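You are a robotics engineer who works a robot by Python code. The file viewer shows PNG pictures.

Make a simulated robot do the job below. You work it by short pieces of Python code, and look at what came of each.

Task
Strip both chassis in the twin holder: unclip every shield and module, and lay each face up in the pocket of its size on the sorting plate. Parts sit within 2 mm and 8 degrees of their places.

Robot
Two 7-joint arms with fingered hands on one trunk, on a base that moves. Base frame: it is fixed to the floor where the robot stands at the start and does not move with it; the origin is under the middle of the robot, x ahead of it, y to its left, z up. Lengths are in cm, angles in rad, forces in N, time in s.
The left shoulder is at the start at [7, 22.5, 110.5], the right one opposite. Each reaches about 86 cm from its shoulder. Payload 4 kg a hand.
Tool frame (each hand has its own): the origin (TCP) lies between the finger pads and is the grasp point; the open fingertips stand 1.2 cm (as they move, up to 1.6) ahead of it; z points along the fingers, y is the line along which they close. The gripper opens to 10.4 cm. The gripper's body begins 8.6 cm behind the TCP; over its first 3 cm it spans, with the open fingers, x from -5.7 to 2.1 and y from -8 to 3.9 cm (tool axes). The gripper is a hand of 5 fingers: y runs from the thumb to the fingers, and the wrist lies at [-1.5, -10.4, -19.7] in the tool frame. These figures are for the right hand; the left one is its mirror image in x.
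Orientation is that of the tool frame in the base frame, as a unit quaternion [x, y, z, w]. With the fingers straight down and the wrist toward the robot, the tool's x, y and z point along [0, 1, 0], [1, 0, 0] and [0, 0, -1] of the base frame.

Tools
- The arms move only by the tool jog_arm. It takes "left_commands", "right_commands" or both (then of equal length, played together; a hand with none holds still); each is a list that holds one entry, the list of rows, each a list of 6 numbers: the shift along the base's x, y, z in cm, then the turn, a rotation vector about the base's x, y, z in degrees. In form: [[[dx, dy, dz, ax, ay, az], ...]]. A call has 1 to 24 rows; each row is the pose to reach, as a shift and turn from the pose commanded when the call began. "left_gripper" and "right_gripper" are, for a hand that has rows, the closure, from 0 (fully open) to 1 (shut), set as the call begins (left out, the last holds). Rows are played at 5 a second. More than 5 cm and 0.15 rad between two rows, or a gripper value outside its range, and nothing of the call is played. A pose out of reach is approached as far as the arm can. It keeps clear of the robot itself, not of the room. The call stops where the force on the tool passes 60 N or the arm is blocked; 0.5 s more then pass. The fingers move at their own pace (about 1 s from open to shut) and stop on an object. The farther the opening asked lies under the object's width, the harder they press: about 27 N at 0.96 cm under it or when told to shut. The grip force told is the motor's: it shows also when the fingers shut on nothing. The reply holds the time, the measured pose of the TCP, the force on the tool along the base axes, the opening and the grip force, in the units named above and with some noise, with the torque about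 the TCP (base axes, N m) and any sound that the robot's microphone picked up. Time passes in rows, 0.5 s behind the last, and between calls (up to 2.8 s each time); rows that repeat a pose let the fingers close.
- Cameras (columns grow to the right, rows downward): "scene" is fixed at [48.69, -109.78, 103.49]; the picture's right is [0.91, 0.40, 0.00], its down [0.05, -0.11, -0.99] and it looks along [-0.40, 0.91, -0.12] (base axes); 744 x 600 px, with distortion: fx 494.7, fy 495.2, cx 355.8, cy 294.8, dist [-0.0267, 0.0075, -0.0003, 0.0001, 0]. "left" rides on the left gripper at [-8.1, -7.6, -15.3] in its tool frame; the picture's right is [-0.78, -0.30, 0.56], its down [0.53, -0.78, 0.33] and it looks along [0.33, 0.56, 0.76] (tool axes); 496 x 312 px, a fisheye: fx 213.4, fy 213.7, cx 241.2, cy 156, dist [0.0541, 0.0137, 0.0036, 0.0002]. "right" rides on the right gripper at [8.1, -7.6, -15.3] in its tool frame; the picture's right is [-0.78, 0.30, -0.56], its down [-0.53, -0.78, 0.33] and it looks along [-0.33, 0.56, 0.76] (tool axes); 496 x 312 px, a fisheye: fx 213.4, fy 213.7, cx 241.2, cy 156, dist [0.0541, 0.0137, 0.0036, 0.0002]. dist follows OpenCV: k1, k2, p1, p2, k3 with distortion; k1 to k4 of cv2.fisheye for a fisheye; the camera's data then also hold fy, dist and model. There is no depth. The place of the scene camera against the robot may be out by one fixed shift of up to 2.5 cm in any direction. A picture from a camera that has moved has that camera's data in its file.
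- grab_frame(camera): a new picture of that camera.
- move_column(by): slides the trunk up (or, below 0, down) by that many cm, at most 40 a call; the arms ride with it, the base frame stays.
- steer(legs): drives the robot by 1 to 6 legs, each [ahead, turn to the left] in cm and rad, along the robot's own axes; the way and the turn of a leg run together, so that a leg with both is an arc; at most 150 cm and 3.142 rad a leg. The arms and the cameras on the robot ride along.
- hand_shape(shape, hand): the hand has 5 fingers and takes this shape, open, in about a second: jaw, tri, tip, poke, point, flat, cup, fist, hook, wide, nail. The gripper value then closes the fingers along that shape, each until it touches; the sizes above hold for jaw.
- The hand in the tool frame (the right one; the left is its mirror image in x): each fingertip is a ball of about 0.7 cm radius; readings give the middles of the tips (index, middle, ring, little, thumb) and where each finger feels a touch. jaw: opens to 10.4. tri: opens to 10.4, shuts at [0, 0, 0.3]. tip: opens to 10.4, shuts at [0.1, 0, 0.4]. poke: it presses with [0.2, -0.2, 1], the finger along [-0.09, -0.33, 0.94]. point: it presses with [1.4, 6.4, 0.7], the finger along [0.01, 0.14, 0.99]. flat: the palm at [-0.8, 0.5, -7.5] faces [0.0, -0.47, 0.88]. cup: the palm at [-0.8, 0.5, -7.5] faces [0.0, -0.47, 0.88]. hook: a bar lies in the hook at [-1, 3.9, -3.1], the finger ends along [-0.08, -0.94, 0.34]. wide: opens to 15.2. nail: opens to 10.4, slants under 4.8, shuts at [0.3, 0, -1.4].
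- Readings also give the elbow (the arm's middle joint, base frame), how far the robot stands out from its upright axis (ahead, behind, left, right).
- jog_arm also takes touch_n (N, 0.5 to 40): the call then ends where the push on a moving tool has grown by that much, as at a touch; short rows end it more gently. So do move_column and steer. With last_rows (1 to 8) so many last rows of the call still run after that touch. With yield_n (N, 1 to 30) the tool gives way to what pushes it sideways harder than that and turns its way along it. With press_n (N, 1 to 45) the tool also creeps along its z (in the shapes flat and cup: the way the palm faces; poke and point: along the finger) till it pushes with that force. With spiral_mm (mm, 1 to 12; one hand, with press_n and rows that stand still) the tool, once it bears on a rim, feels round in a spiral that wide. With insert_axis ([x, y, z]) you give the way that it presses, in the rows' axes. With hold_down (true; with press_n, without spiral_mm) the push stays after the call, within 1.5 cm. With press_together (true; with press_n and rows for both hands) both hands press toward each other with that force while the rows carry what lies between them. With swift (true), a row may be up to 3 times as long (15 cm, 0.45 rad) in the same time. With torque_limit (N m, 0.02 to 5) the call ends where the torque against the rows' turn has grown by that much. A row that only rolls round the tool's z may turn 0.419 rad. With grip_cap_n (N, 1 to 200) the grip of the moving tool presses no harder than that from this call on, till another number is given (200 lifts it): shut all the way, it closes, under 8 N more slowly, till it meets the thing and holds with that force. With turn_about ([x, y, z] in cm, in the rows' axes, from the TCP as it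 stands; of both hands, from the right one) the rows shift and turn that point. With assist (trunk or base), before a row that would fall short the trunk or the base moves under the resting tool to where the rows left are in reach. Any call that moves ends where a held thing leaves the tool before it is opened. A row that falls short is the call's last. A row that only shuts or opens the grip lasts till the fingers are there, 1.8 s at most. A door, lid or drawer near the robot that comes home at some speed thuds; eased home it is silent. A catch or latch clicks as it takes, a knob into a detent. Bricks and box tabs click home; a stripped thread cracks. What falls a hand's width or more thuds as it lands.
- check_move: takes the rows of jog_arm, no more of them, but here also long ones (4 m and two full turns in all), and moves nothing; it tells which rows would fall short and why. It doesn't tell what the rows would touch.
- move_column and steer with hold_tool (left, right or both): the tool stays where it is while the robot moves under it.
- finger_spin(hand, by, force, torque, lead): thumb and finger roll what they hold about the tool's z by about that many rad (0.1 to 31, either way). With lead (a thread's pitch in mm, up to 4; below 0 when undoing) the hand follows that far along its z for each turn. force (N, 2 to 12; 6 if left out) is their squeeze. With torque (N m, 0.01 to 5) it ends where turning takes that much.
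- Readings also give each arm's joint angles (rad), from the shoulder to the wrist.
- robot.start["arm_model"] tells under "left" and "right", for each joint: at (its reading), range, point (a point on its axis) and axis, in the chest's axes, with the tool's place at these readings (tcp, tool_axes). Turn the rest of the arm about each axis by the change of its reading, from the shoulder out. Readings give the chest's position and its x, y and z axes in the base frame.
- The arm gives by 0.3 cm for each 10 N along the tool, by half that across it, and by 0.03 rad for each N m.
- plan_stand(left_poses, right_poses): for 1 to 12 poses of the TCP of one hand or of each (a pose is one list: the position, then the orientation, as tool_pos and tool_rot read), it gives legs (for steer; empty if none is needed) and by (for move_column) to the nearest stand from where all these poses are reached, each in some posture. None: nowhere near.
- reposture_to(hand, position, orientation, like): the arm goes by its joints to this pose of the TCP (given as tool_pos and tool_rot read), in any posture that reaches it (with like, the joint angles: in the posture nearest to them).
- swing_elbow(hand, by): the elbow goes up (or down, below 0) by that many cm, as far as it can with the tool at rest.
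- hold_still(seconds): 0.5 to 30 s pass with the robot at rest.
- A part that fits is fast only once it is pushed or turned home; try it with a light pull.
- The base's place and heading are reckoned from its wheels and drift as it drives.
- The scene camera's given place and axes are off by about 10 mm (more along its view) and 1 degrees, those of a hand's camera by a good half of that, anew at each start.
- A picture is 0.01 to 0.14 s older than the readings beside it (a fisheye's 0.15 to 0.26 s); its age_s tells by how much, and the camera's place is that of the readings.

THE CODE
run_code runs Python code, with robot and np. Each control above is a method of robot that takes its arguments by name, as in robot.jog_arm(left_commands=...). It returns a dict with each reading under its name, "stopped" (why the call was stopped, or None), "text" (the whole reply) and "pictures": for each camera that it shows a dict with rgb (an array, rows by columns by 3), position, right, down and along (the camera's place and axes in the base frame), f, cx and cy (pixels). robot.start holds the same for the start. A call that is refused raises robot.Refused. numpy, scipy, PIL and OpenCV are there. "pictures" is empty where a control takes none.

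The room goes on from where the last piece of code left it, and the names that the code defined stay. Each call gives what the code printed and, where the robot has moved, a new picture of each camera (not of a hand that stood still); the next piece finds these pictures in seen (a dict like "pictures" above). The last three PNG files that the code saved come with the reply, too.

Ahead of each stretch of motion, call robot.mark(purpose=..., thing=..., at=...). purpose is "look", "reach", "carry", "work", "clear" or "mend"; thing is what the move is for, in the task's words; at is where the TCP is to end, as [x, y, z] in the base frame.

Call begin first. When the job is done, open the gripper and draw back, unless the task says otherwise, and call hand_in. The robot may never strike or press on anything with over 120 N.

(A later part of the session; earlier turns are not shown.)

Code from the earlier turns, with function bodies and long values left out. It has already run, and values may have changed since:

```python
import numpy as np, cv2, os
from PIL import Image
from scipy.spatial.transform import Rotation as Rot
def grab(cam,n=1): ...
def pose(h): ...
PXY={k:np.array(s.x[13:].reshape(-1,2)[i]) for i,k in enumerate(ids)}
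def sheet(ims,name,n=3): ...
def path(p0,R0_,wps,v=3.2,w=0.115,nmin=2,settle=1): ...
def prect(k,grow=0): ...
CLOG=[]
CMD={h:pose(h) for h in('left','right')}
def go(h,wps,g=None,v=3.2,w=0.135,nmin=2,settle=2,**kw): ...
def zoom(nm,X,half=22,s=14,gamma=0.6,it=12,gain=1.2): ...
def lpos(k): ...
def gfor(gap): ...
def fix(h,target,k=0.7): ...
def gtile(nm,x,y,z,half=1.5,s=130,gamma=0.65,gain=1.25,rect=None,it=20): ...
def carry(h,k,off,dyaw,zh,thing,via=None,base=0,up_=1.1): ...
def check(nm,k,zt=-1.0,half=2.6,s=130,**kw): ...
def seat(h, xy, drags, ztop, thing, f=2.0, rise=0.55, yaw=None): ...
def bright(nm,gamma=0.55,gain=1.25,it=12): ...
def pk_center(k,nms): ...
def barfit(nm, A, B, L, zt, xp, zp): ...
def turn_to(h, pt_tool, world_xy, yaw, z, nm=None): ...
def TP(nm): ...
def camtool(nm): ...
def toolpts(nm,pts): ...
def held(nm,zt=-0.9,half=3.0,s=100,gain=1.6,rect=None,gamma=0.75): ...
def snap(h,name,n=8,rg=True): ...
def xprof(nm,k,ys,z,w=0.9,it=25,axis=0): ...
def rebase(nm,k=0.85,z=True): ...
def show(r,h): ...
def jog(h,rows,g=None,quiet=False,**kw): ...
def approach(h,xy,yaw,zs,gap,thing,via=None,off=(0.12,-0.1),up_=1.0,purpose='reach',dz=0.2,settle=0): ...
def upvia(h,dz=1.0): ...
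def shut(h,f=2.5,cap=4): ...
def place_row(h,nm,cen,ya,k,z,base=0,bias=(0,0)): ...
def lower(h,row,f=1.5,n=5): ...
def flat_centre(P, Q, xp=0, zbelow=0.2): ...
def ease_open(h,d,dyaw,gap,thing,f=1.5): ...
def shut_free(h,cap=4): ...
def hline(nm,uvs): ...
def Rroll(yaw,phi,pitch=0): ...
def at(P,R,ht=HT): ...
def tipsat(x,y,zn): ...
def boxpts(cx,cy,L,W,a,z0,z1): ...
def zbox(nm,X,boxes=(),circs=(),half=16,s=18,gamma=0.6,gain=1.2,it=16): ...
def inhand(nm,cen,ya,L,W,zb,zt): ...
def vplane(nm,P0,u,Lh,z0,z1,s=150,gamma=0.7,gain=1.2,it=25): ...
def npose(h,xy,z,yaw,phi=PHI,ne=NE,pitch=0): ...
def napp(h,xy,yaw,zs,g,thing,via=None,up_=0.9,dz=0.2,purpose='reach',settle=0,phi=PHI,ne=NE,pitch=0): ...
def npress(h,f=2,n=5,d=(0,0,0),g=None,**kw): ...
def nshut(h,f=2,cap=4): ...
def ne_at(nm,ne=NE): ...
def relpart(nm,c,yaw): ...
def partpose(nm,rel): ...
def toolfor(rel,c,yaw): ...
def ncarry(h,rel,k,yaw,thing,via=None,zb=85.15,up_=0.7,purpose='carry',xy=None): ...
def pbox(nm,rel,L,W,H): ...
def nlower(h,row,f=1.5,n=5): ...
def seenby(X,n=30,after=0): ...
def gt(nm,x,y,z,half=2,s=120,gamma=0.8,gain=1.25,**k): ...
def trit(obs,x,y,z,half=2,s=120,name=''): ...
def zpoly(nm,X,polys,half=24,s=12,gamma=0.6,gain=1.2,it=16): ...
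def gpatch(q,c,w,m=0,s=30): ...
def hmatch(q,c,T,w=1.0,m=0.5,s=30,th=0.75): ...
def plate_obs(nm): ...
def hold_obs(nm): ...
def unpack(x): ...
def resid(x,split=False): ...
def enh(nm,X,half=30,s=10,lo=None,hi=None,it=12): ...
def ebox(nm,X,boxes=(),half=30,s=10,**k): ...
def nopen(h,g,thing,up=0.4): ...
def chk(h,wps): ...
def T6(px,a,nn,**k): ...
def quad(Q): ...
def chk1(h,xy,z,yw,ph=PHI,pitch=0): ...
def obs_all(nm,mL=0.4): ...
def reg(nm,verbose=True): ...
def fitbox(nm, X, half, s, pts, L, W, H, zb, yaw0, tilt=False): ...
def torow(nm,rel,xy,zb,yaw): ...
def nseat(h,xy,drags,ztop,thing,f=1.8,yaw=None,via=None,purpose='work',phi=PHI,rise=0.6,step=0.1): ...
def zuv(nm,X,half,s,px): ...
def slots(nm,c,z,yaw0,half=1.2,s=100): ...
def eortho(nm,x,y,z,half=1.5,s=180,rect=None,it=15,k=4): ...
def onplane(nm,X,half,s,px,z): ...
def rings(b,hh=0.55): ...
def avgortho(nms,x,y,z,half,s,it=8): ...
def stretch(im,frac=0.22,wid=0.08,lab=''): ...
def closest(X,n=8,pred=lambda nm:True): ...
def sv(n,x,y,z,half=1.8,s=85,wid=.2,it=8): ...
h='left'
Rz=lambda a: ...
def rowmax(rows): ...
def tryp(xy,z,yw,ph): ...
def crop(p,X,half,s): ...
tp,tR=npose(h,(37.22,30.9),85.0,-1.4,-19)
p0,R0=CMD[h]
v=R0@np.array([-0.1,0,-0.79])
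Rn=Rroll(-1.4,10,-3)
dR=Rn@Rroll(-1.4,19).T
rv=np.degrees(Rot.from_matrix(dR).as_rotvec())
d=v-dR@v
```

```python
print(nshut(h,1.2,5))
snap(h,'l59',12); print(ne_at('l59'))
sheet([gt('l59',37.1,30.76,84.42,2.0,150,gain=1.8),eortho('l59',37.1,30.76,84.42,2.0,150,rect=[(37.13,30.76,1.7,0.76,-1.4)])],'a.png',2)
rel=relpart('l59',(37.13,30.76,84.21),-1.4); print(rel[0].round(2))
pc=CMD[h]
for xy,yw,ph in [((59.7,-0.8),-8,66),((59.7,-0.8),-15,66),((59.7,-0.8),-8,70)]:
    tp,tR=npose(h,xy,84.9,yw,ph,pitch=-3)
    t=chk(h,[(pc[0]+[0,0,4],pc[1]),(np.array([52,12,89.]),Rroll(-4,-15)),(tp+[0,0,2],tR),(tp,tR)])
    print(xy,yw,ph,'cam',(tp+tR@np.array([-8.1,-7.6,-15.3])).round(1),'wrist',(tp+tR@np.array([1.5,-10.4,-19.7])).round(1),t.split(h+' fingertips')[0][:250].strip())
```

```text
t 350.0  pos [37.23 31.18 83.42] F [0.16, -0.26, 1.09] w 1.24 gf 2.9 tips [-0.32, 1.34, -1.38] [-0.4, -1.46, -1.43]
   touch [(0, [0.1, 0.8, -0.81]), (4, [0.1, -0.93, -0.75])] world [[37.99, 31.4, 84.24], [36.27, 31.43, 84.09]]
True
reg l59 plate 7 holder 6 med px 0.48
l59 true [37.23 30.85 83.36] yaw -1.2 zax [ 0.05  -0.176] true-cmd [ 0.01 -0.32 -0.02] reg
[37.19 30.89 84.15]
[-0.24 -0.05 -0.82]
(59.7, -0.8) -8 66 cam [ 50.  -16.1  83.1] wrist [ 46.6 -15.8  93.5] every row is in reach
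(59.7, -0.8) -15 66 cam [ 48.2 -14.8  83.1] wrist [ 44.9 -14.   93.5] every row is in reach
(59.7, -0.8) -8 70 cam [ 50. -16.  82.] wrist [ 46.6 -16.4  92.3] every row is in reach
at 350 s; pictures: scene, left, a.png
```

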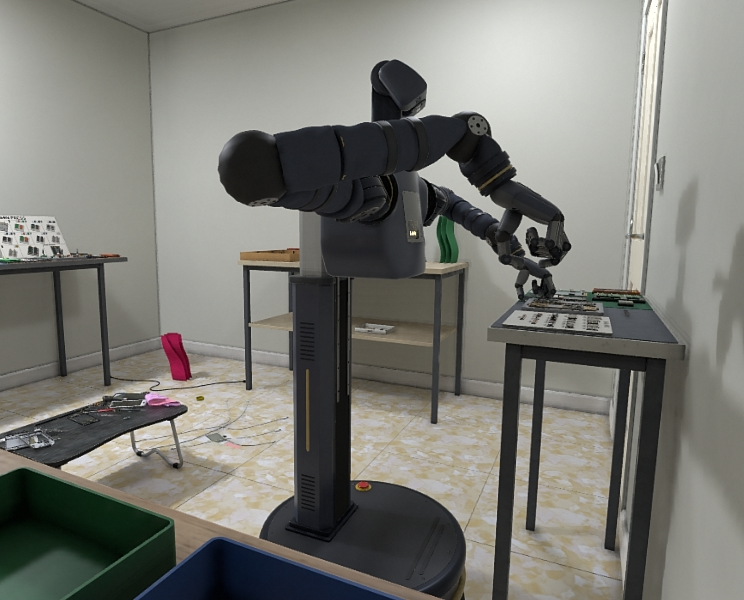

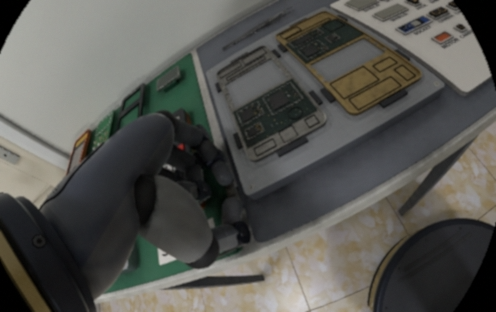

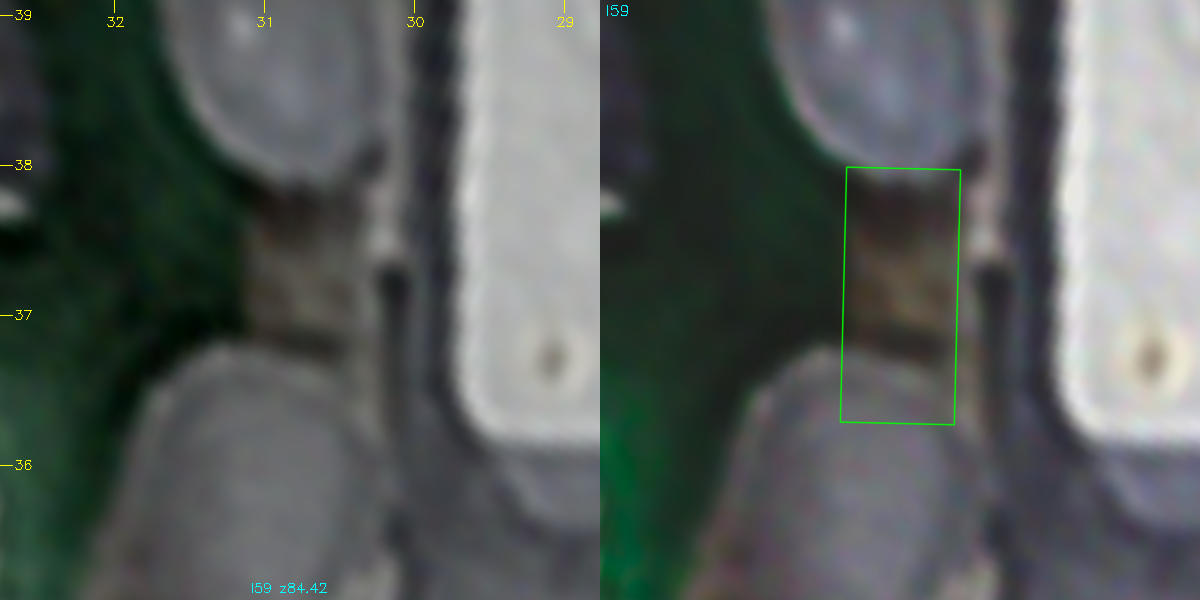

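```python
p0,R0=CMD[h]; CMD[h]=(p0+[0,-0.31,0],R0); p0,R0=CMD[h]
tp,tR=npose(h,(59.6,-0.8),85.75,-8,66)
robot.mark(purpose='carry',thing='bar motor (face down) to the free mat, to turn it over',at=[float(x) for x in tp-[0,0,0.9]])
wps=[(p0+[0,0,1.0],R0,0.8),(p0+[0.8,-0.6,4.0],Rroll(-1.4,6,-2),2.2),(np.array([51.,13.,89.5]),Rroll(-5,-25)),(tp+[-1.5,1.5,2.6],Rroll(-8,-56)),(tp+[0,0,0.8],tR),(tp,tR,0.7)]
rows=path(p0,R0,wps,3.2,0.13,2,2); print(rowmax(rows))
cams=[(p0+np.array(r_[:3])+Rot.from_rotvec(np.radians(r_[3:])).as_matrix()@R0@np.array([-8.1,-7.6,-15.3])).round(1).tolist() for r_ in rows]; print(cams[-10:])
r=jog(h,rows); print(r['stands out'])
snap(h,'l60',12); print(ne_at('l60'))
Image.fromarray(cv2.resize(bright('l60')['rgb'],None,fx=2.5,fy=2.5,interpolation=cv2.INTER_CUBIC)).save('a.png')
p=grab('scene',6); Image.fromarray(crop(p,pose(h)[0]+[-5,-6,2],80,5)[0]).save('b.png')
```

```text
(3.05, 0.124, 20)
[[43.1, -2.6, 98.5], [44.5, -6.1, 96.4], [45.8, -9.3, 94.2], [47.2, -12.3, 91.8], [48.5, -14.8, 89.3], [49.6, -15.9, 85.8], [49.8, -16.1, 84.6], [49.8, -16.1, 84.3], [49.8, -16.1, 84.3], [49.8, -16.1, 84.3]]
t 354.1  pos [59.63  0.26 85.5 ] F [0.32, 0.03, 0.09] w 1.15 gf 3.2 tips [-0.32, 1.34, -1.38] [-0.4, -1.46, -1.43]
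   touch [(0, [0.05, 0.78, -0.67]), (4, [0.11, -1.07, -0.74])] world [[60.32, -0.43, 85.82], [58.49, -0.22, 85.91]]
[64.8, 27.0, 30.8, 62.4]
reg: too few
l60 true [59.56  0.26 85.53] yaw -7.7 zax [0.12  0.904] true-cmd [-0.15  0.3   0.01] NO REG
[59.46 -0.5  85.76]
at 354 s; pictures: scene, left, a.png, b.png
```

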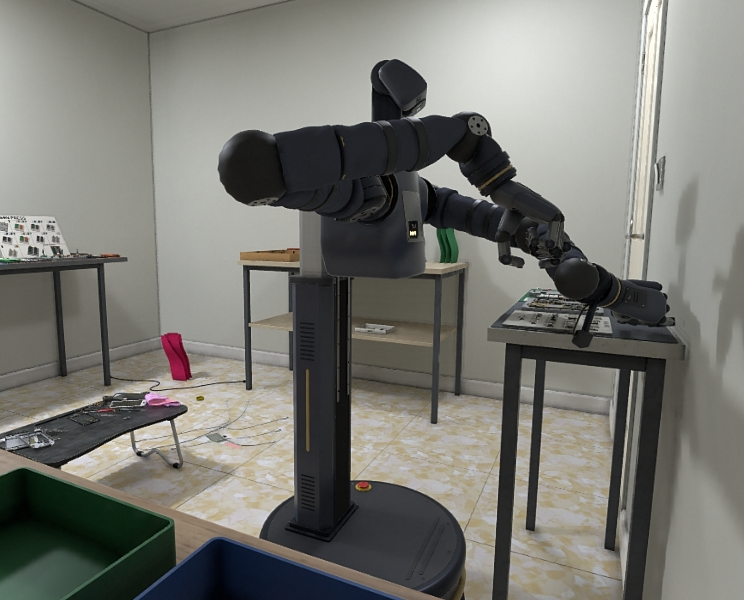

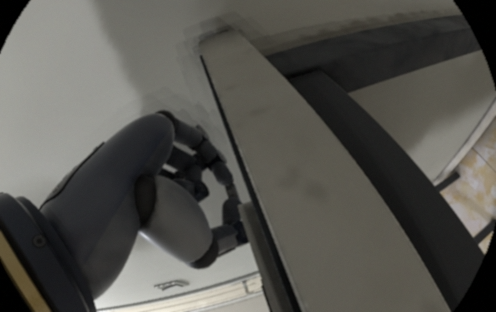

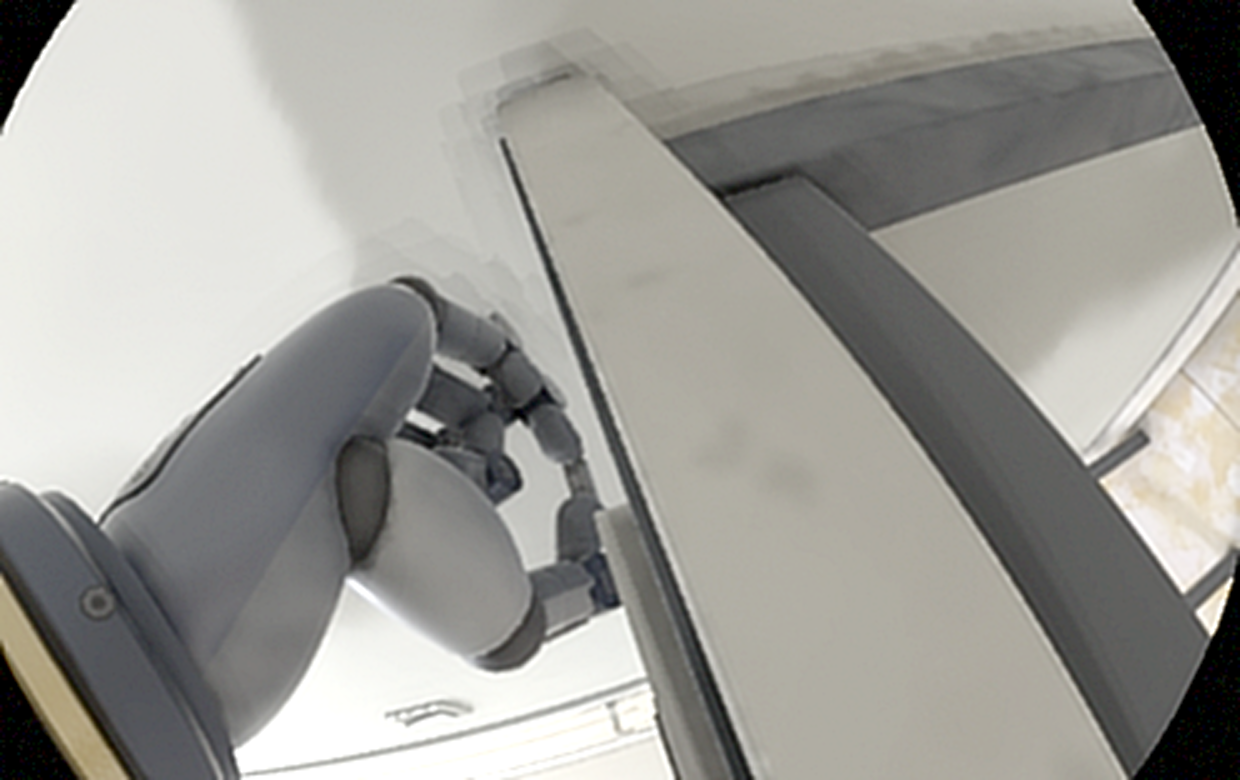

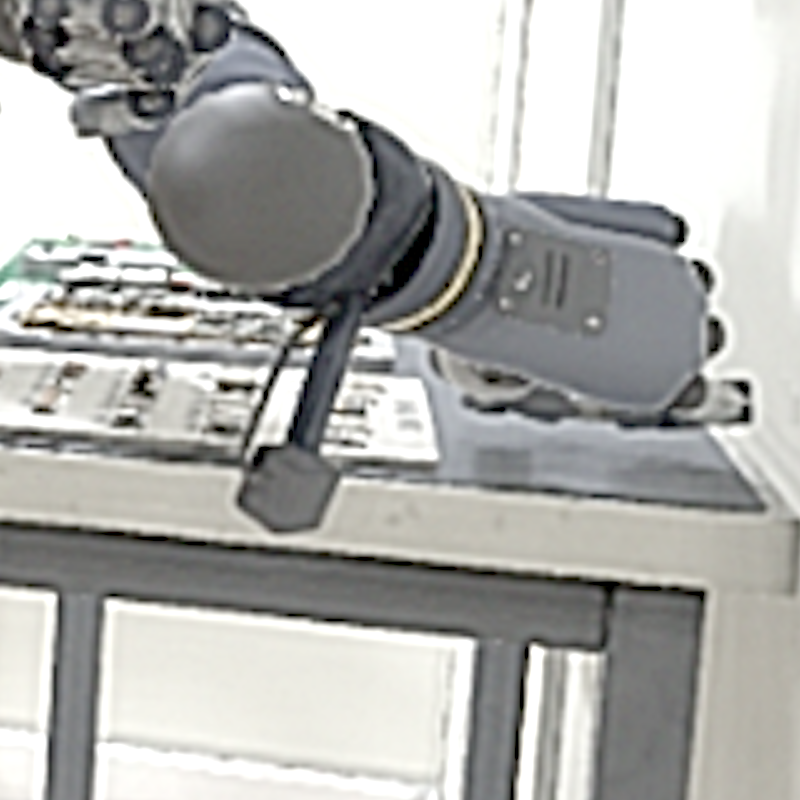

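```python
ims=[]
for n,g in (('l59',2.0),('l60',1.5)):
    pp,R=TP(n); ims.append(zoom(n,pp+R@rel[0],20,15,gain=g))
sheet(ims,'a.png',2)
pp,R=TP('l60'); c=pp+R@rel[0]; Rp=R@rel[1]; print(c.round(2),Rp.round(2))
def boxR(c,Rp,L=1.7,W=0.76,H=0.42): return [[c+Rp@np.array([i*L/2,j*W/2,k*H/2]) for i,j in((1,1),(1,-1),(-1,-1),(-1,1))] for k in(1,-1)]
sheet([zpoly('l60',c,boxR(c,Rot.from_rotvec(Rp[:,0]*np.radians(a)).as_matrix()@Rp),16,12,gain=1.5) for a in (0,-30,-60,-76,30,60)],'b.png',3)
```

```text
[59.39 -0.58 85.64] [[ 1.    0.04 -0.07]
 [-0.08  0.24 -0.97]
 [-0.02  0.97  0.24]]
at 354 s; pictures: a.png, b.png
```

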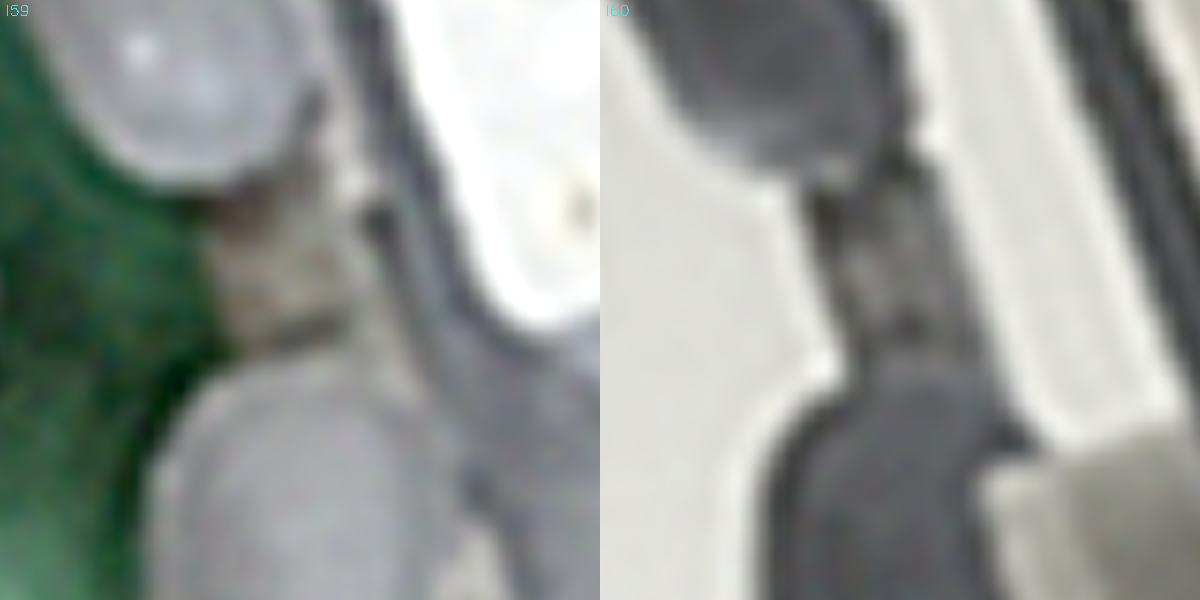

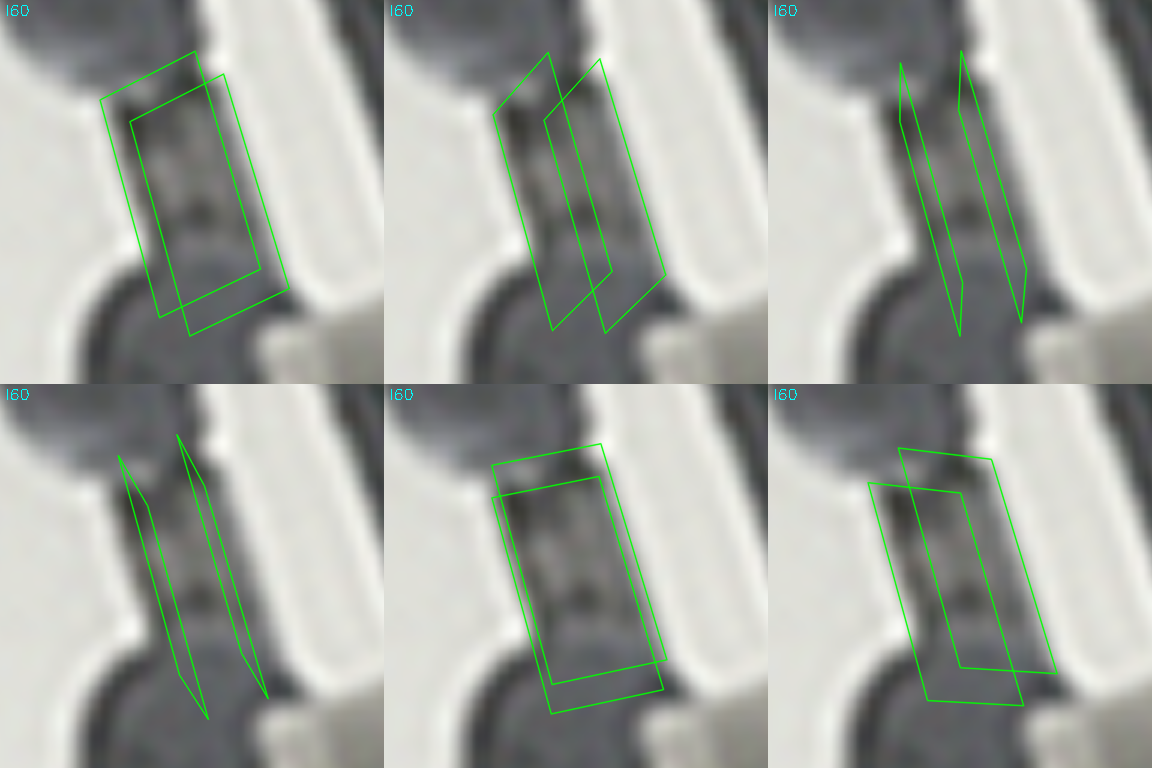

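```python
r=jog(h,[[0,0,-0.35,0,0,0],[0,0,-0.62,0,0,0]],touch_n=2.0)
if not r['stopped']: r=npress(h,1.3,5)
snap(h,'l61',8,rg=False); print(ne_at('l61'))
p=grab('scene',6); Image.fromarray(crop(p,pose(h)[0]+[-5,-6,2],80,5)[0]).save('b.png')
```

```text
t 354.9  pos [59.64  0.17 84.89] F [0.0, 0.3, -0.6] w 1.15 gf 3.0 tips [-0.32, 1.34, -1.38] [-0.4, -1.46, -1.43]
   touch [(0, [0.03, 0.85, -0.7]), (4, [0.16, -0.98, -0.67])] world [[60.4, -0.57, 85.2], [58.6, -0.24, 85.32]]
t 356.2  pos [59.41  0.18 84.7 ] F [0.14, -0.09, 0.05] w 1.15 gf 2.5 tips [-0.32, 1.34, -1.38] [-0.4, -1.46, -1.43]
   touch [(0, [0.1, 0.74, -0.66]), (4, [0.02, -0.94, -0.64])] world [[60.07, -0.48, 85.06], [58.4, -0.26, 84.99]]
l61 true [59.57  0.2  84.65] yaw -7.8 zax [0.122 0.903] true-cmd [-0.14  0.25 -0.05] NO REG
[59.47 -0.55 84.89]
at 356 s; pictures: scene, left, b.png
```

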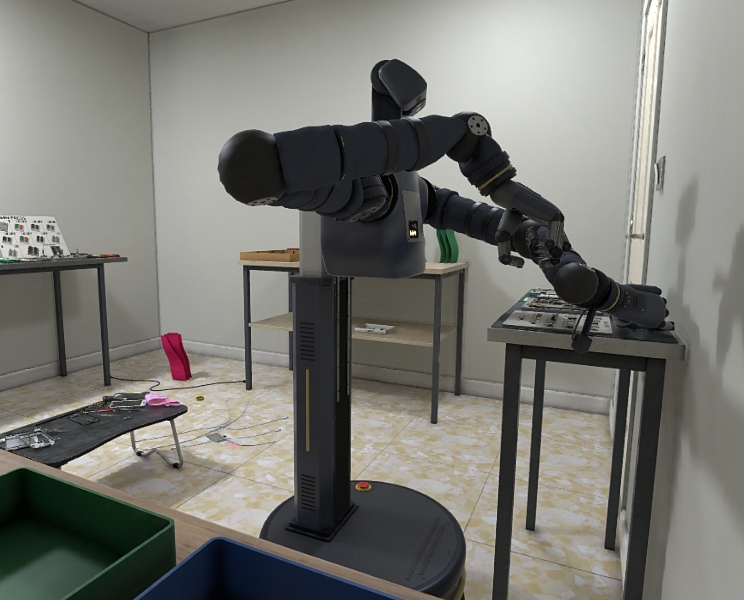

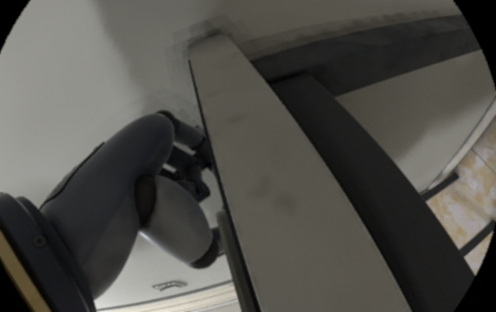

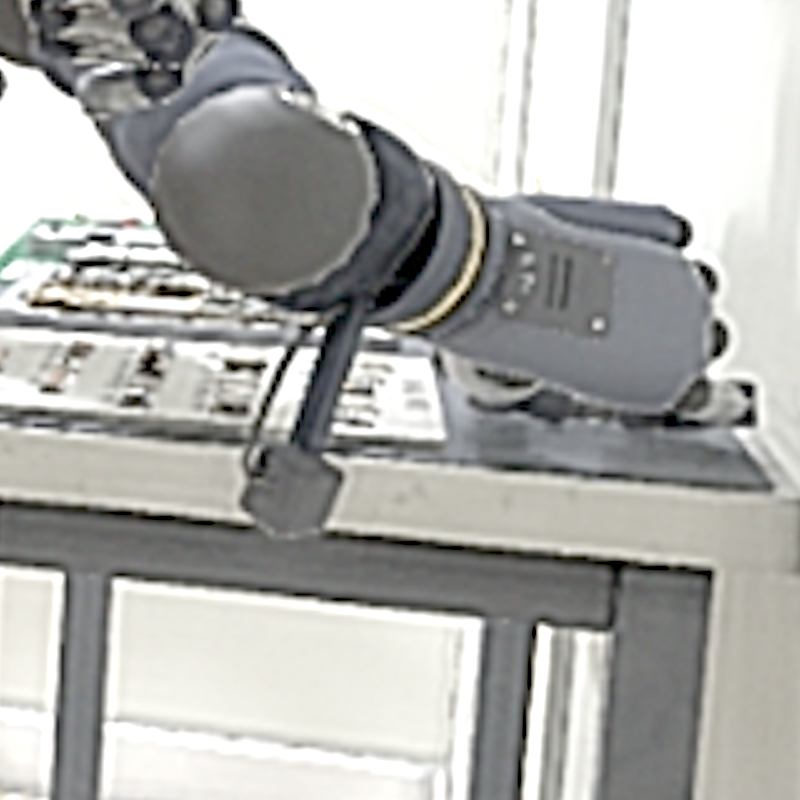

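```python
r=npress(h,1.6,5)
print(CMD[h][0])
```

```text
t 357.4  pos [59.48  0.11 84.52] F [-0.08, 0.1, 0.89] w 1.15 gf 3.4 tips [-0.32, 1.34, -1.38] [-0.21, -1.46, -1.5]
   touch [(0, [0.06, 0.96, -0.76]), (4, [-0.22, -1.03, -0.65])] world [[60.34, -0.68, 84.88], [58.37, -0.42, 84.59]]
[59.70610203 -0.0450448  84.472     ]
at 357 s; pictures: scene
```

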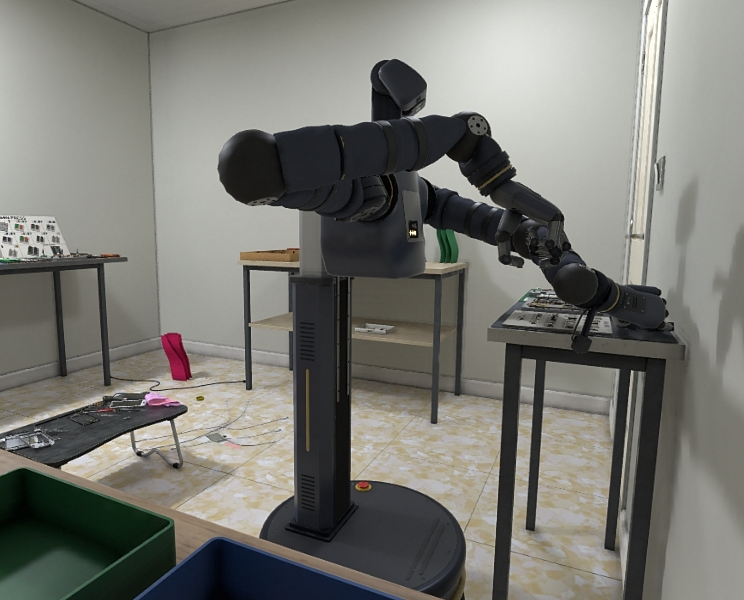

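```python
for e in CLOG:
    if e[0]=='left' and e[2] is not None and e[2]>0.86 and e[4].get('left_gripper_width',9)<0.6: print(round(e[2],2),e[4]['left_gripper_width'],e[4]['left_fingertips'][0],e[4]['left_fingertips'][4])
robot.mark(purpose='clear',thing='bar motor',at=[float(x) for x in CMD[h][0]+[0,0,1.1]])
r=jog(h,[[0,0,0.03,0,0,0],[0,0,0.05,0,0,0],[0,0,0.1,0,0,0],[0,0,0.6,0,0,0],[0,0,1.2,0,0,0]],g=gfor(2.1))
tp,tR=npose(h,(59.55,0.55),85.35,-6,-14)
robot.mark(purpose='reach',thing='bar motor (to tip it face up)',at=[float(x) for x in tp-[0,0,0.85]])
p0,R0=CMD[h]
r=go(h,[(npose(h,(59.55,0.0),86.2,-7,25)[0],Rroll(-7,-25)),(tp,tR)],g=0.95); print(r['stands out'])
snap(h,'l62',12); print(ne_at('l62'))
sheet([gt('l62',59.5,-1,z,2.0,150,gain=1.6) for z in (84.2,84.96)],'a.png',2)
```

```text
1.0 0.17 [-0.36, 0.66, -1.24] [-0.28, -1.1, -1.43]
1.0 0.0 [-0.34, 0.47, -1.36] [-0.26, -0.79, -1.52]
1.0 0.33 [-0.39, 0.69, -1.43] [-0.24, -1.17, -1.48]
1.0 0.02 [-0.52, 0.38, -1.31] [-0.24, -0.75, -1.56]
t 359.3  pos [59.56  0.32 85.75] F [-0.5, 0.4, -1.0] w 1.91 gf 0.0 tips [-0.28, 1.74, -1.41] [-0.23, -1.74, -1.45]
t 362.3  pos [59.47  0.63 84.71] F [-0.33, -0.09, -0.18] w 0.62 gf 0.0 tips [-0.35, 0.97, -1.31] [-0.34, -1.05, -1.5]
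[64.9, 27.0, 40.1, 62.4]
reg: too few
l62 true [59.39  0.57 84.84] yaw -6.2 zax [-0.036 -0.248] true-cmd [-0.15  0.11  0.28] NO REG
[59.41  0.67 85.63]
at 362 s; pictures: scene, left, a.png
```

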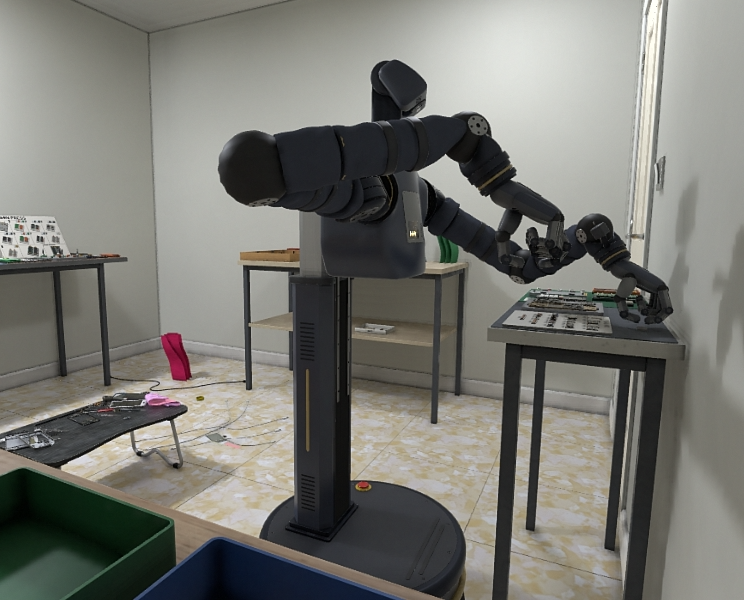

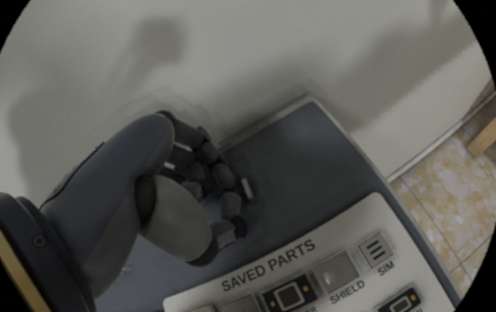

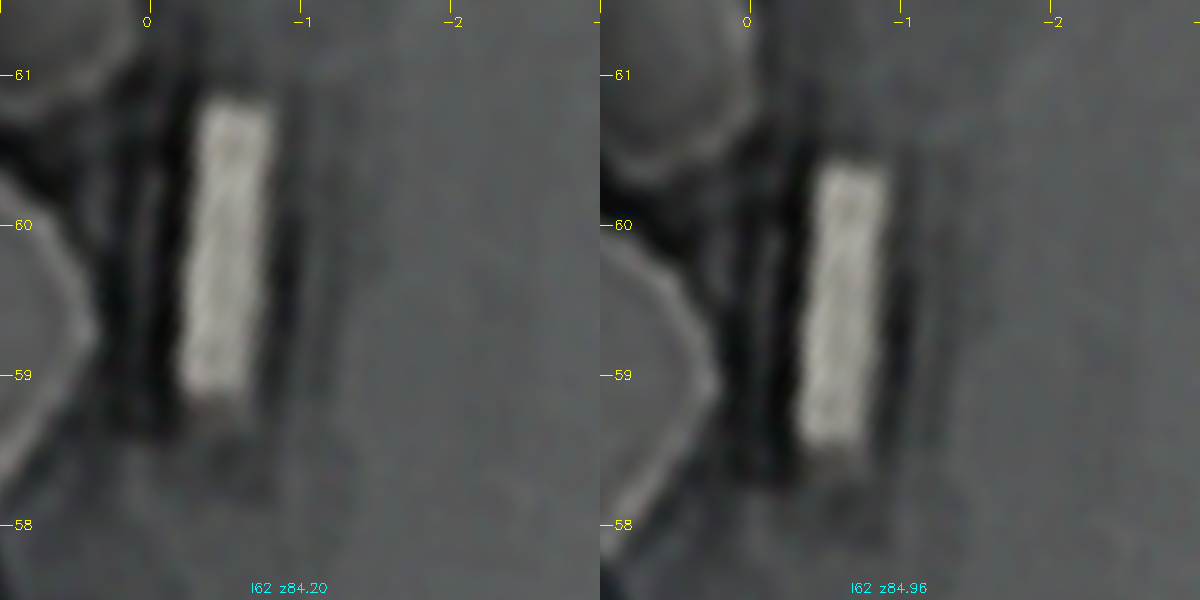

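```python
p0,R0=CMD[h]; CMD[h]=(p0+[0,0,0.2],R0)
jog(h,[[0.1,0.08,-0.3,0,0,0],[0.2,0.1,-0.8,0,0,0],[0.22,0.1,-1.12,0,0,0],[0.22,0.1,-1.12,0,0,0]],g=1.0,grip_cap_n=3)
robot.mark(purpose='work',thing='bar motor (tip it face up)',at=[float(x) for x in CMD[h][0]+[-0.08,-0.95,0]])
r=jog(h,[[-0.08*f,-0.95*f,0,0,0,0] for f in (0.2,0.38,0.55,0.72,0.88,1.0,1.0)])
snap(h,'l63',12); print(ne_at('l63'))
sheet([gt('l63',59.5,-1,84.62,2.0,150,gain=1.7),eortho('l63',59.5,-1,84.62,2.0,150)],'a.png',2)
```

```text
t 363.6  pos [59.49  0.73 83.47] F [0.1, -0.5, -0.2] w 0.01 gf 2.8 tips [-0.37, 0.54, -1.56] [-0.38, -0.71, -1.61]
t 365.3  pos [59.49 -0.04 83.47] F [-1.0, 0.0, 0.0] w 0.01 gf 3.0 tips [-0.37, 0.54, -1.56] [-0.38, -0.71, -1.61]
reg: too few
l63 true [59.43 -0.21 83.46] yaw -6.3 zax [-0.033 -0.246] true-cmd [-0.26  0.18 -0.18] NO REG
[59.44 -0.12 84.25]
at 365 s; pictures: scene, left, a.png
```

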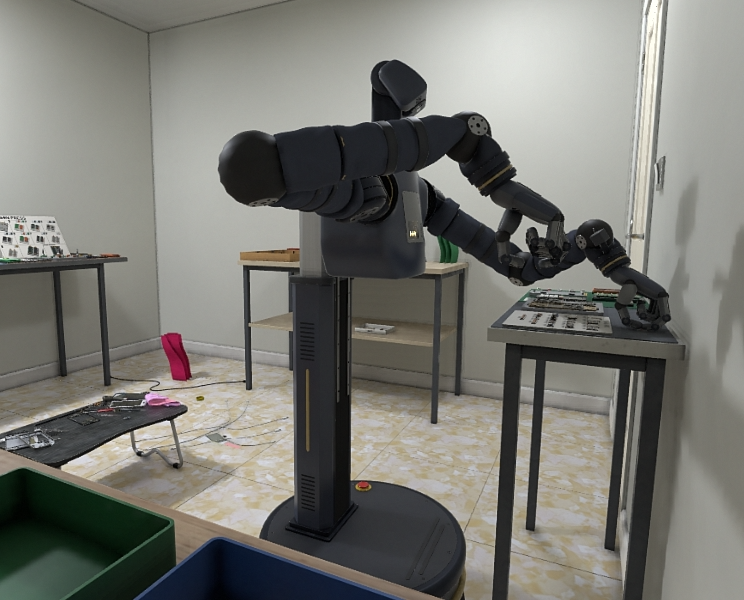

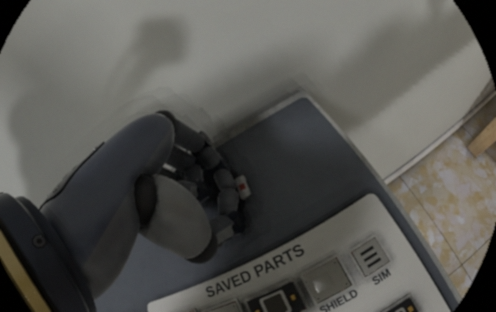

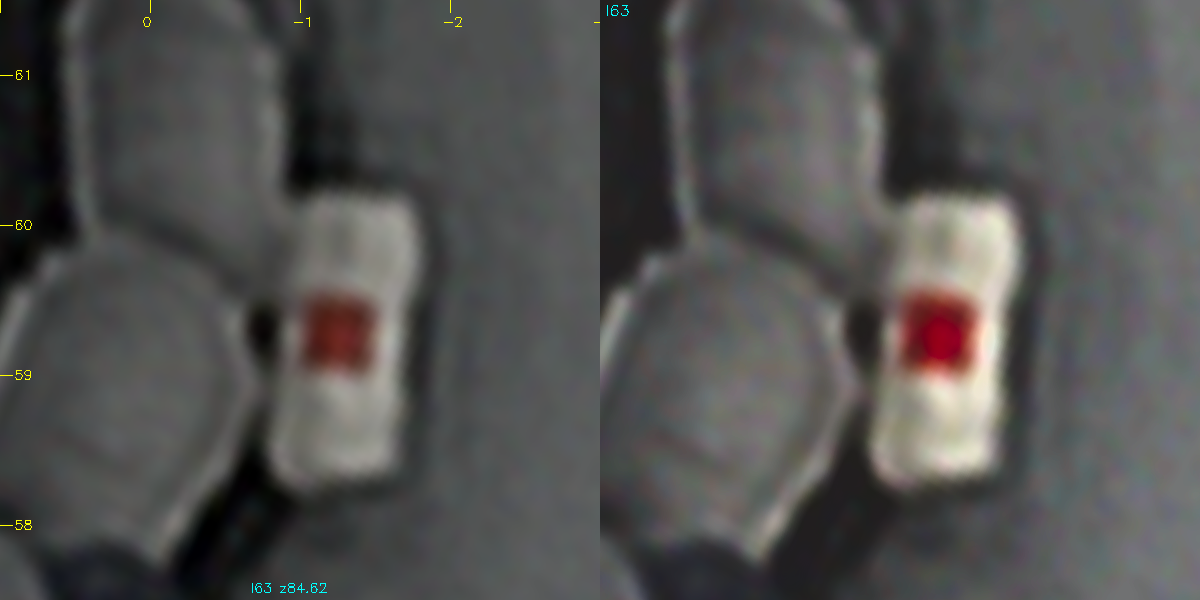

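```python
p0,R0=CMD[h]; CMD[h]=(p0+[0,0,-0.17],R0)
robot.mark(purpose='reach',thing='bar motor',at=[float(x) for x in CMD[h][0]+[-0.05,-1.15,0.15]])
r=jog(h,[[0,0.03,0.15,0,0,0],[-0.02,0,0.35,0,0,0],[-0.04,-0.45,0.45,0,0,0],[-0.05,-1.0,0.32,0,0,0],[-0.05,-1.15,0.15,0,0,0],[-0.05,-1.15,0.15,0,0,0]],g=gfor(2.15))
snap(h,'l64',12); print(ne_at('l64'))
sheet([gt('l64',59.5,-1,84.62,2.0,150,gain=1.9),held('l64',-1.0,2.0,150,gain=2.2)],'a.png',2)
```

```text
t 366.7  pos [59.45 -1.37 83.74] F [-0.3, -0.2, -0.6] w 1.86 gf 0.1 tips [-0.32, 1.67, -1.28] [-0.22, -1.71, -1.49]
reg: too few
l64 true [59.49 -1.37 83.67] yaw -6.2 zax [-0.036 -0.245] true-cmd [-0.14  0.18  0.05] NO REG
[59.51 -1.27 84.46]
at 367 s; pictures: scene, left, a.png
```

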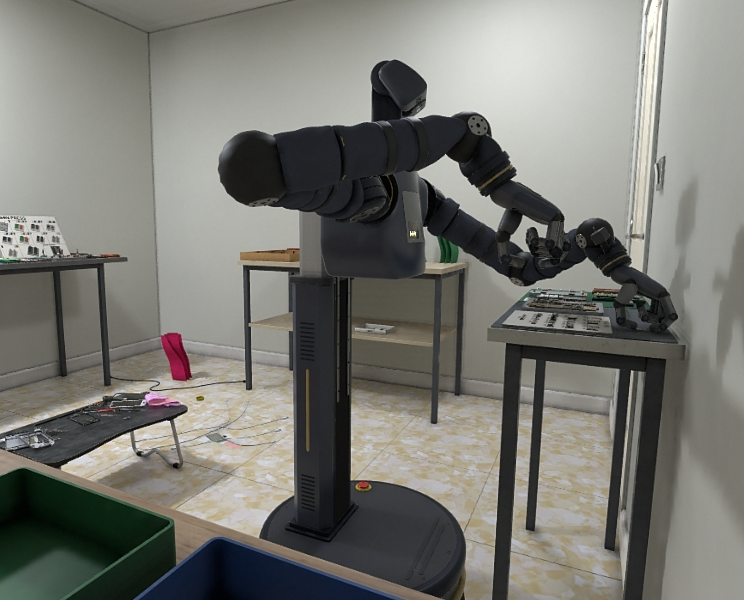

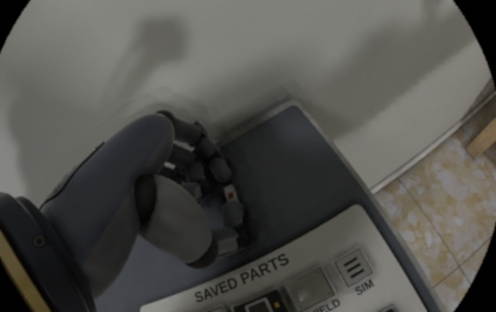

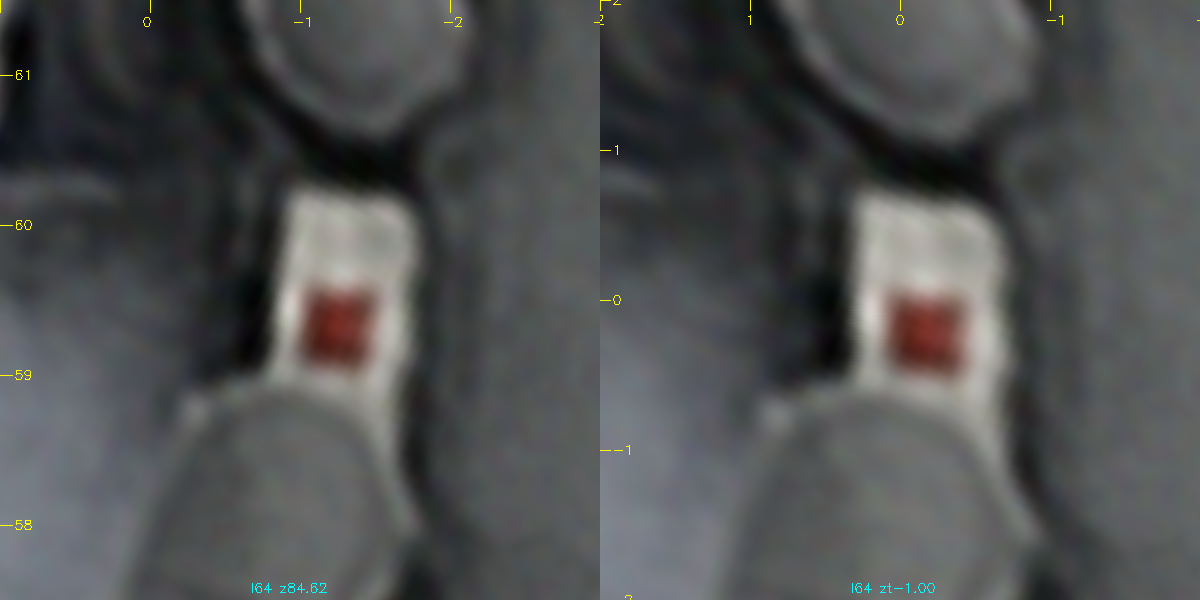

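```python
r=jog(h,[[-0.07,0,-0.08,0,0,0]]*3,g=1.0,grip_cap_n=4)
snap(h,'l65',12); print(ne_at('l65'))
sheet([gt('l65',59.5,-1,84.62,2.0,150,gain=1.9),held('l65',-1.0,2.0,150,gain=2.2)],'a.png',2)
```

```text
t 367.8  pos [59.54 -1.29 83.58] F [-0.05, -0.13, 0.55] w 1.38 gf 4.2 tips [-0.25, 1.49, -1.41] [-0.33, -1.45, -1.51]
   touch [(0, [0.11, 0.74, -0.78]), (4, [0.07, -0.99, -0.82])] world [[60.31, -1.07, 84.3], [58.59, -0.91, 84.36]]
reg: too few
l65 true [59.36 -1.42 83.61] yaw -6.2 zax [-0.033 -0.245] true-cmd [-0.2   0.12  0.07] NO REG
[59.37 -1.32 84.4 ]
at 368 s; pictures: scene, left, a.png
```

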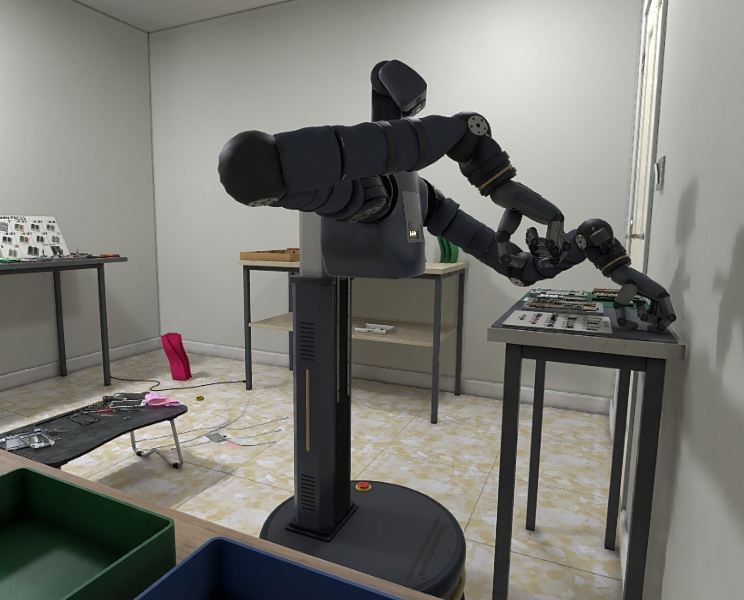

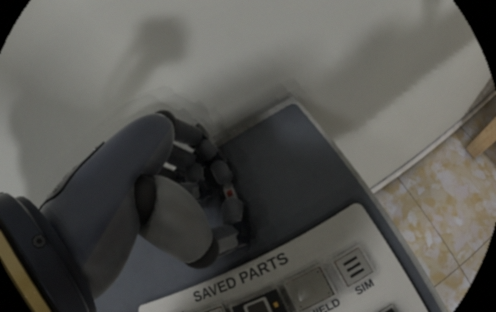

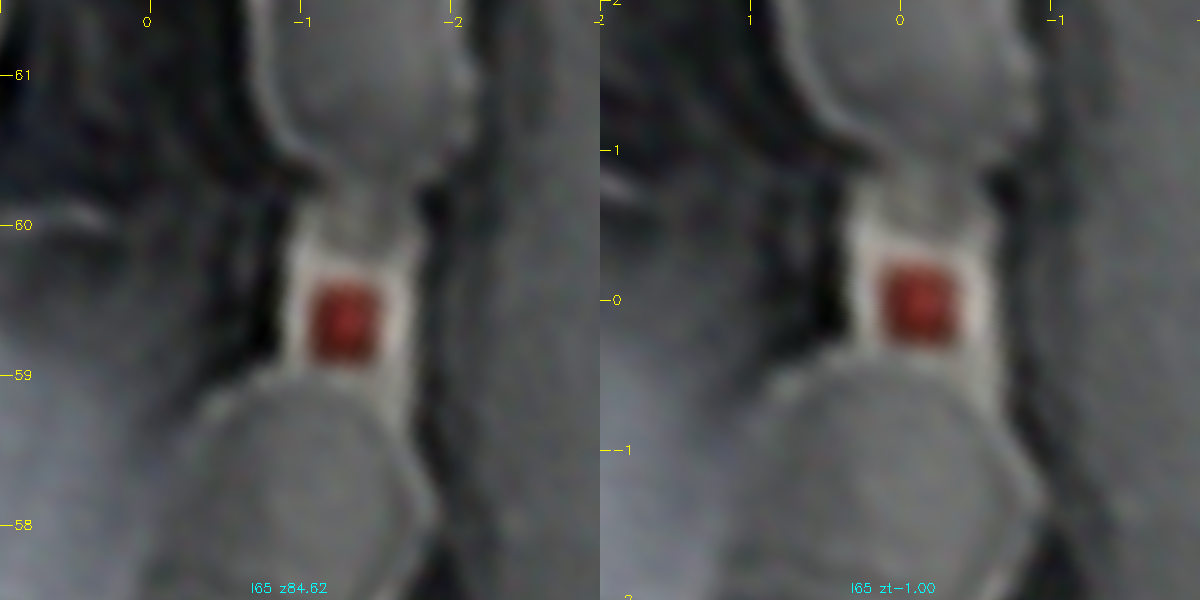

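```python
rel=relpart('l65',(59.35,-1.3,84.2),-4.5); print(rel[0].round(2))
tp,tR=toolfor(rel,np.r_[PXY[16],85.4],-91.4)
robot.mark(purpose='carry',thing='bar motor to its pocket',at=[float(x) for x in tp-[0,0,0.6]])
p0,R0=CMD[h]
wps=[(p0+[-0.1,0,0.9],R0,0.8),(p0+[-2.2,0.6,3.2],R0,2.2),(np.array([52.,2.,87.6]),Rz(-18)@R0),(np.array([42.,5.8,86.9]),Rz(10)@tR),(tp+[0,0,0.9],tR),(tp,tR,0.7)]
rows=path(p0,R0,wps,3.2,0.13,2,2); print(rowmax(rows))
r=jog(h,rows)
snap(h,'l66',12); print(ne_at('l66'),partpose('l66',rel)[:2])
c=partpose('l66',rel)[0]
sheet([ebox('l66',c,[pbox('l66',rel,1.7,0.76,0.42)],20,15),eortho('l66',*PXY[16],c[2]+.42,1.5,200,rect=[prect(16)])],'a.png',2)
```

```text
[-0.03 -0.03 -0.6 ]
(2.49, 0.126, 19)
t 371.7  pos [39.53  6.59 84.89] F [0.05, -0.08, -0.09] w 1.34 gf 4.4 tips [-0.25, 1.49, -1.41] [-0.16, -1.57, -1.5]
   touch [(0, [0.17, 0.84, -0.8]), (4, [0.11, -0.98, -0.79])] world [[39.85, 5.72, 85.61], [39.89, 7.54, 85.64]]
reg l66 plate 6 holder 1 med px 0.41
l66 true [39.53  6.41 85.04] yaw -93.3 zax [-0.251  0.027] true-cmd [-0.26  0.06  0.23] reg
[39.63  6.4  85.83] (array([39.64923431,  6.4239779 , 85.63212439]), np.float64(-91.52090921476689))
at 372 s; pictures: scene, left, a.png
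```

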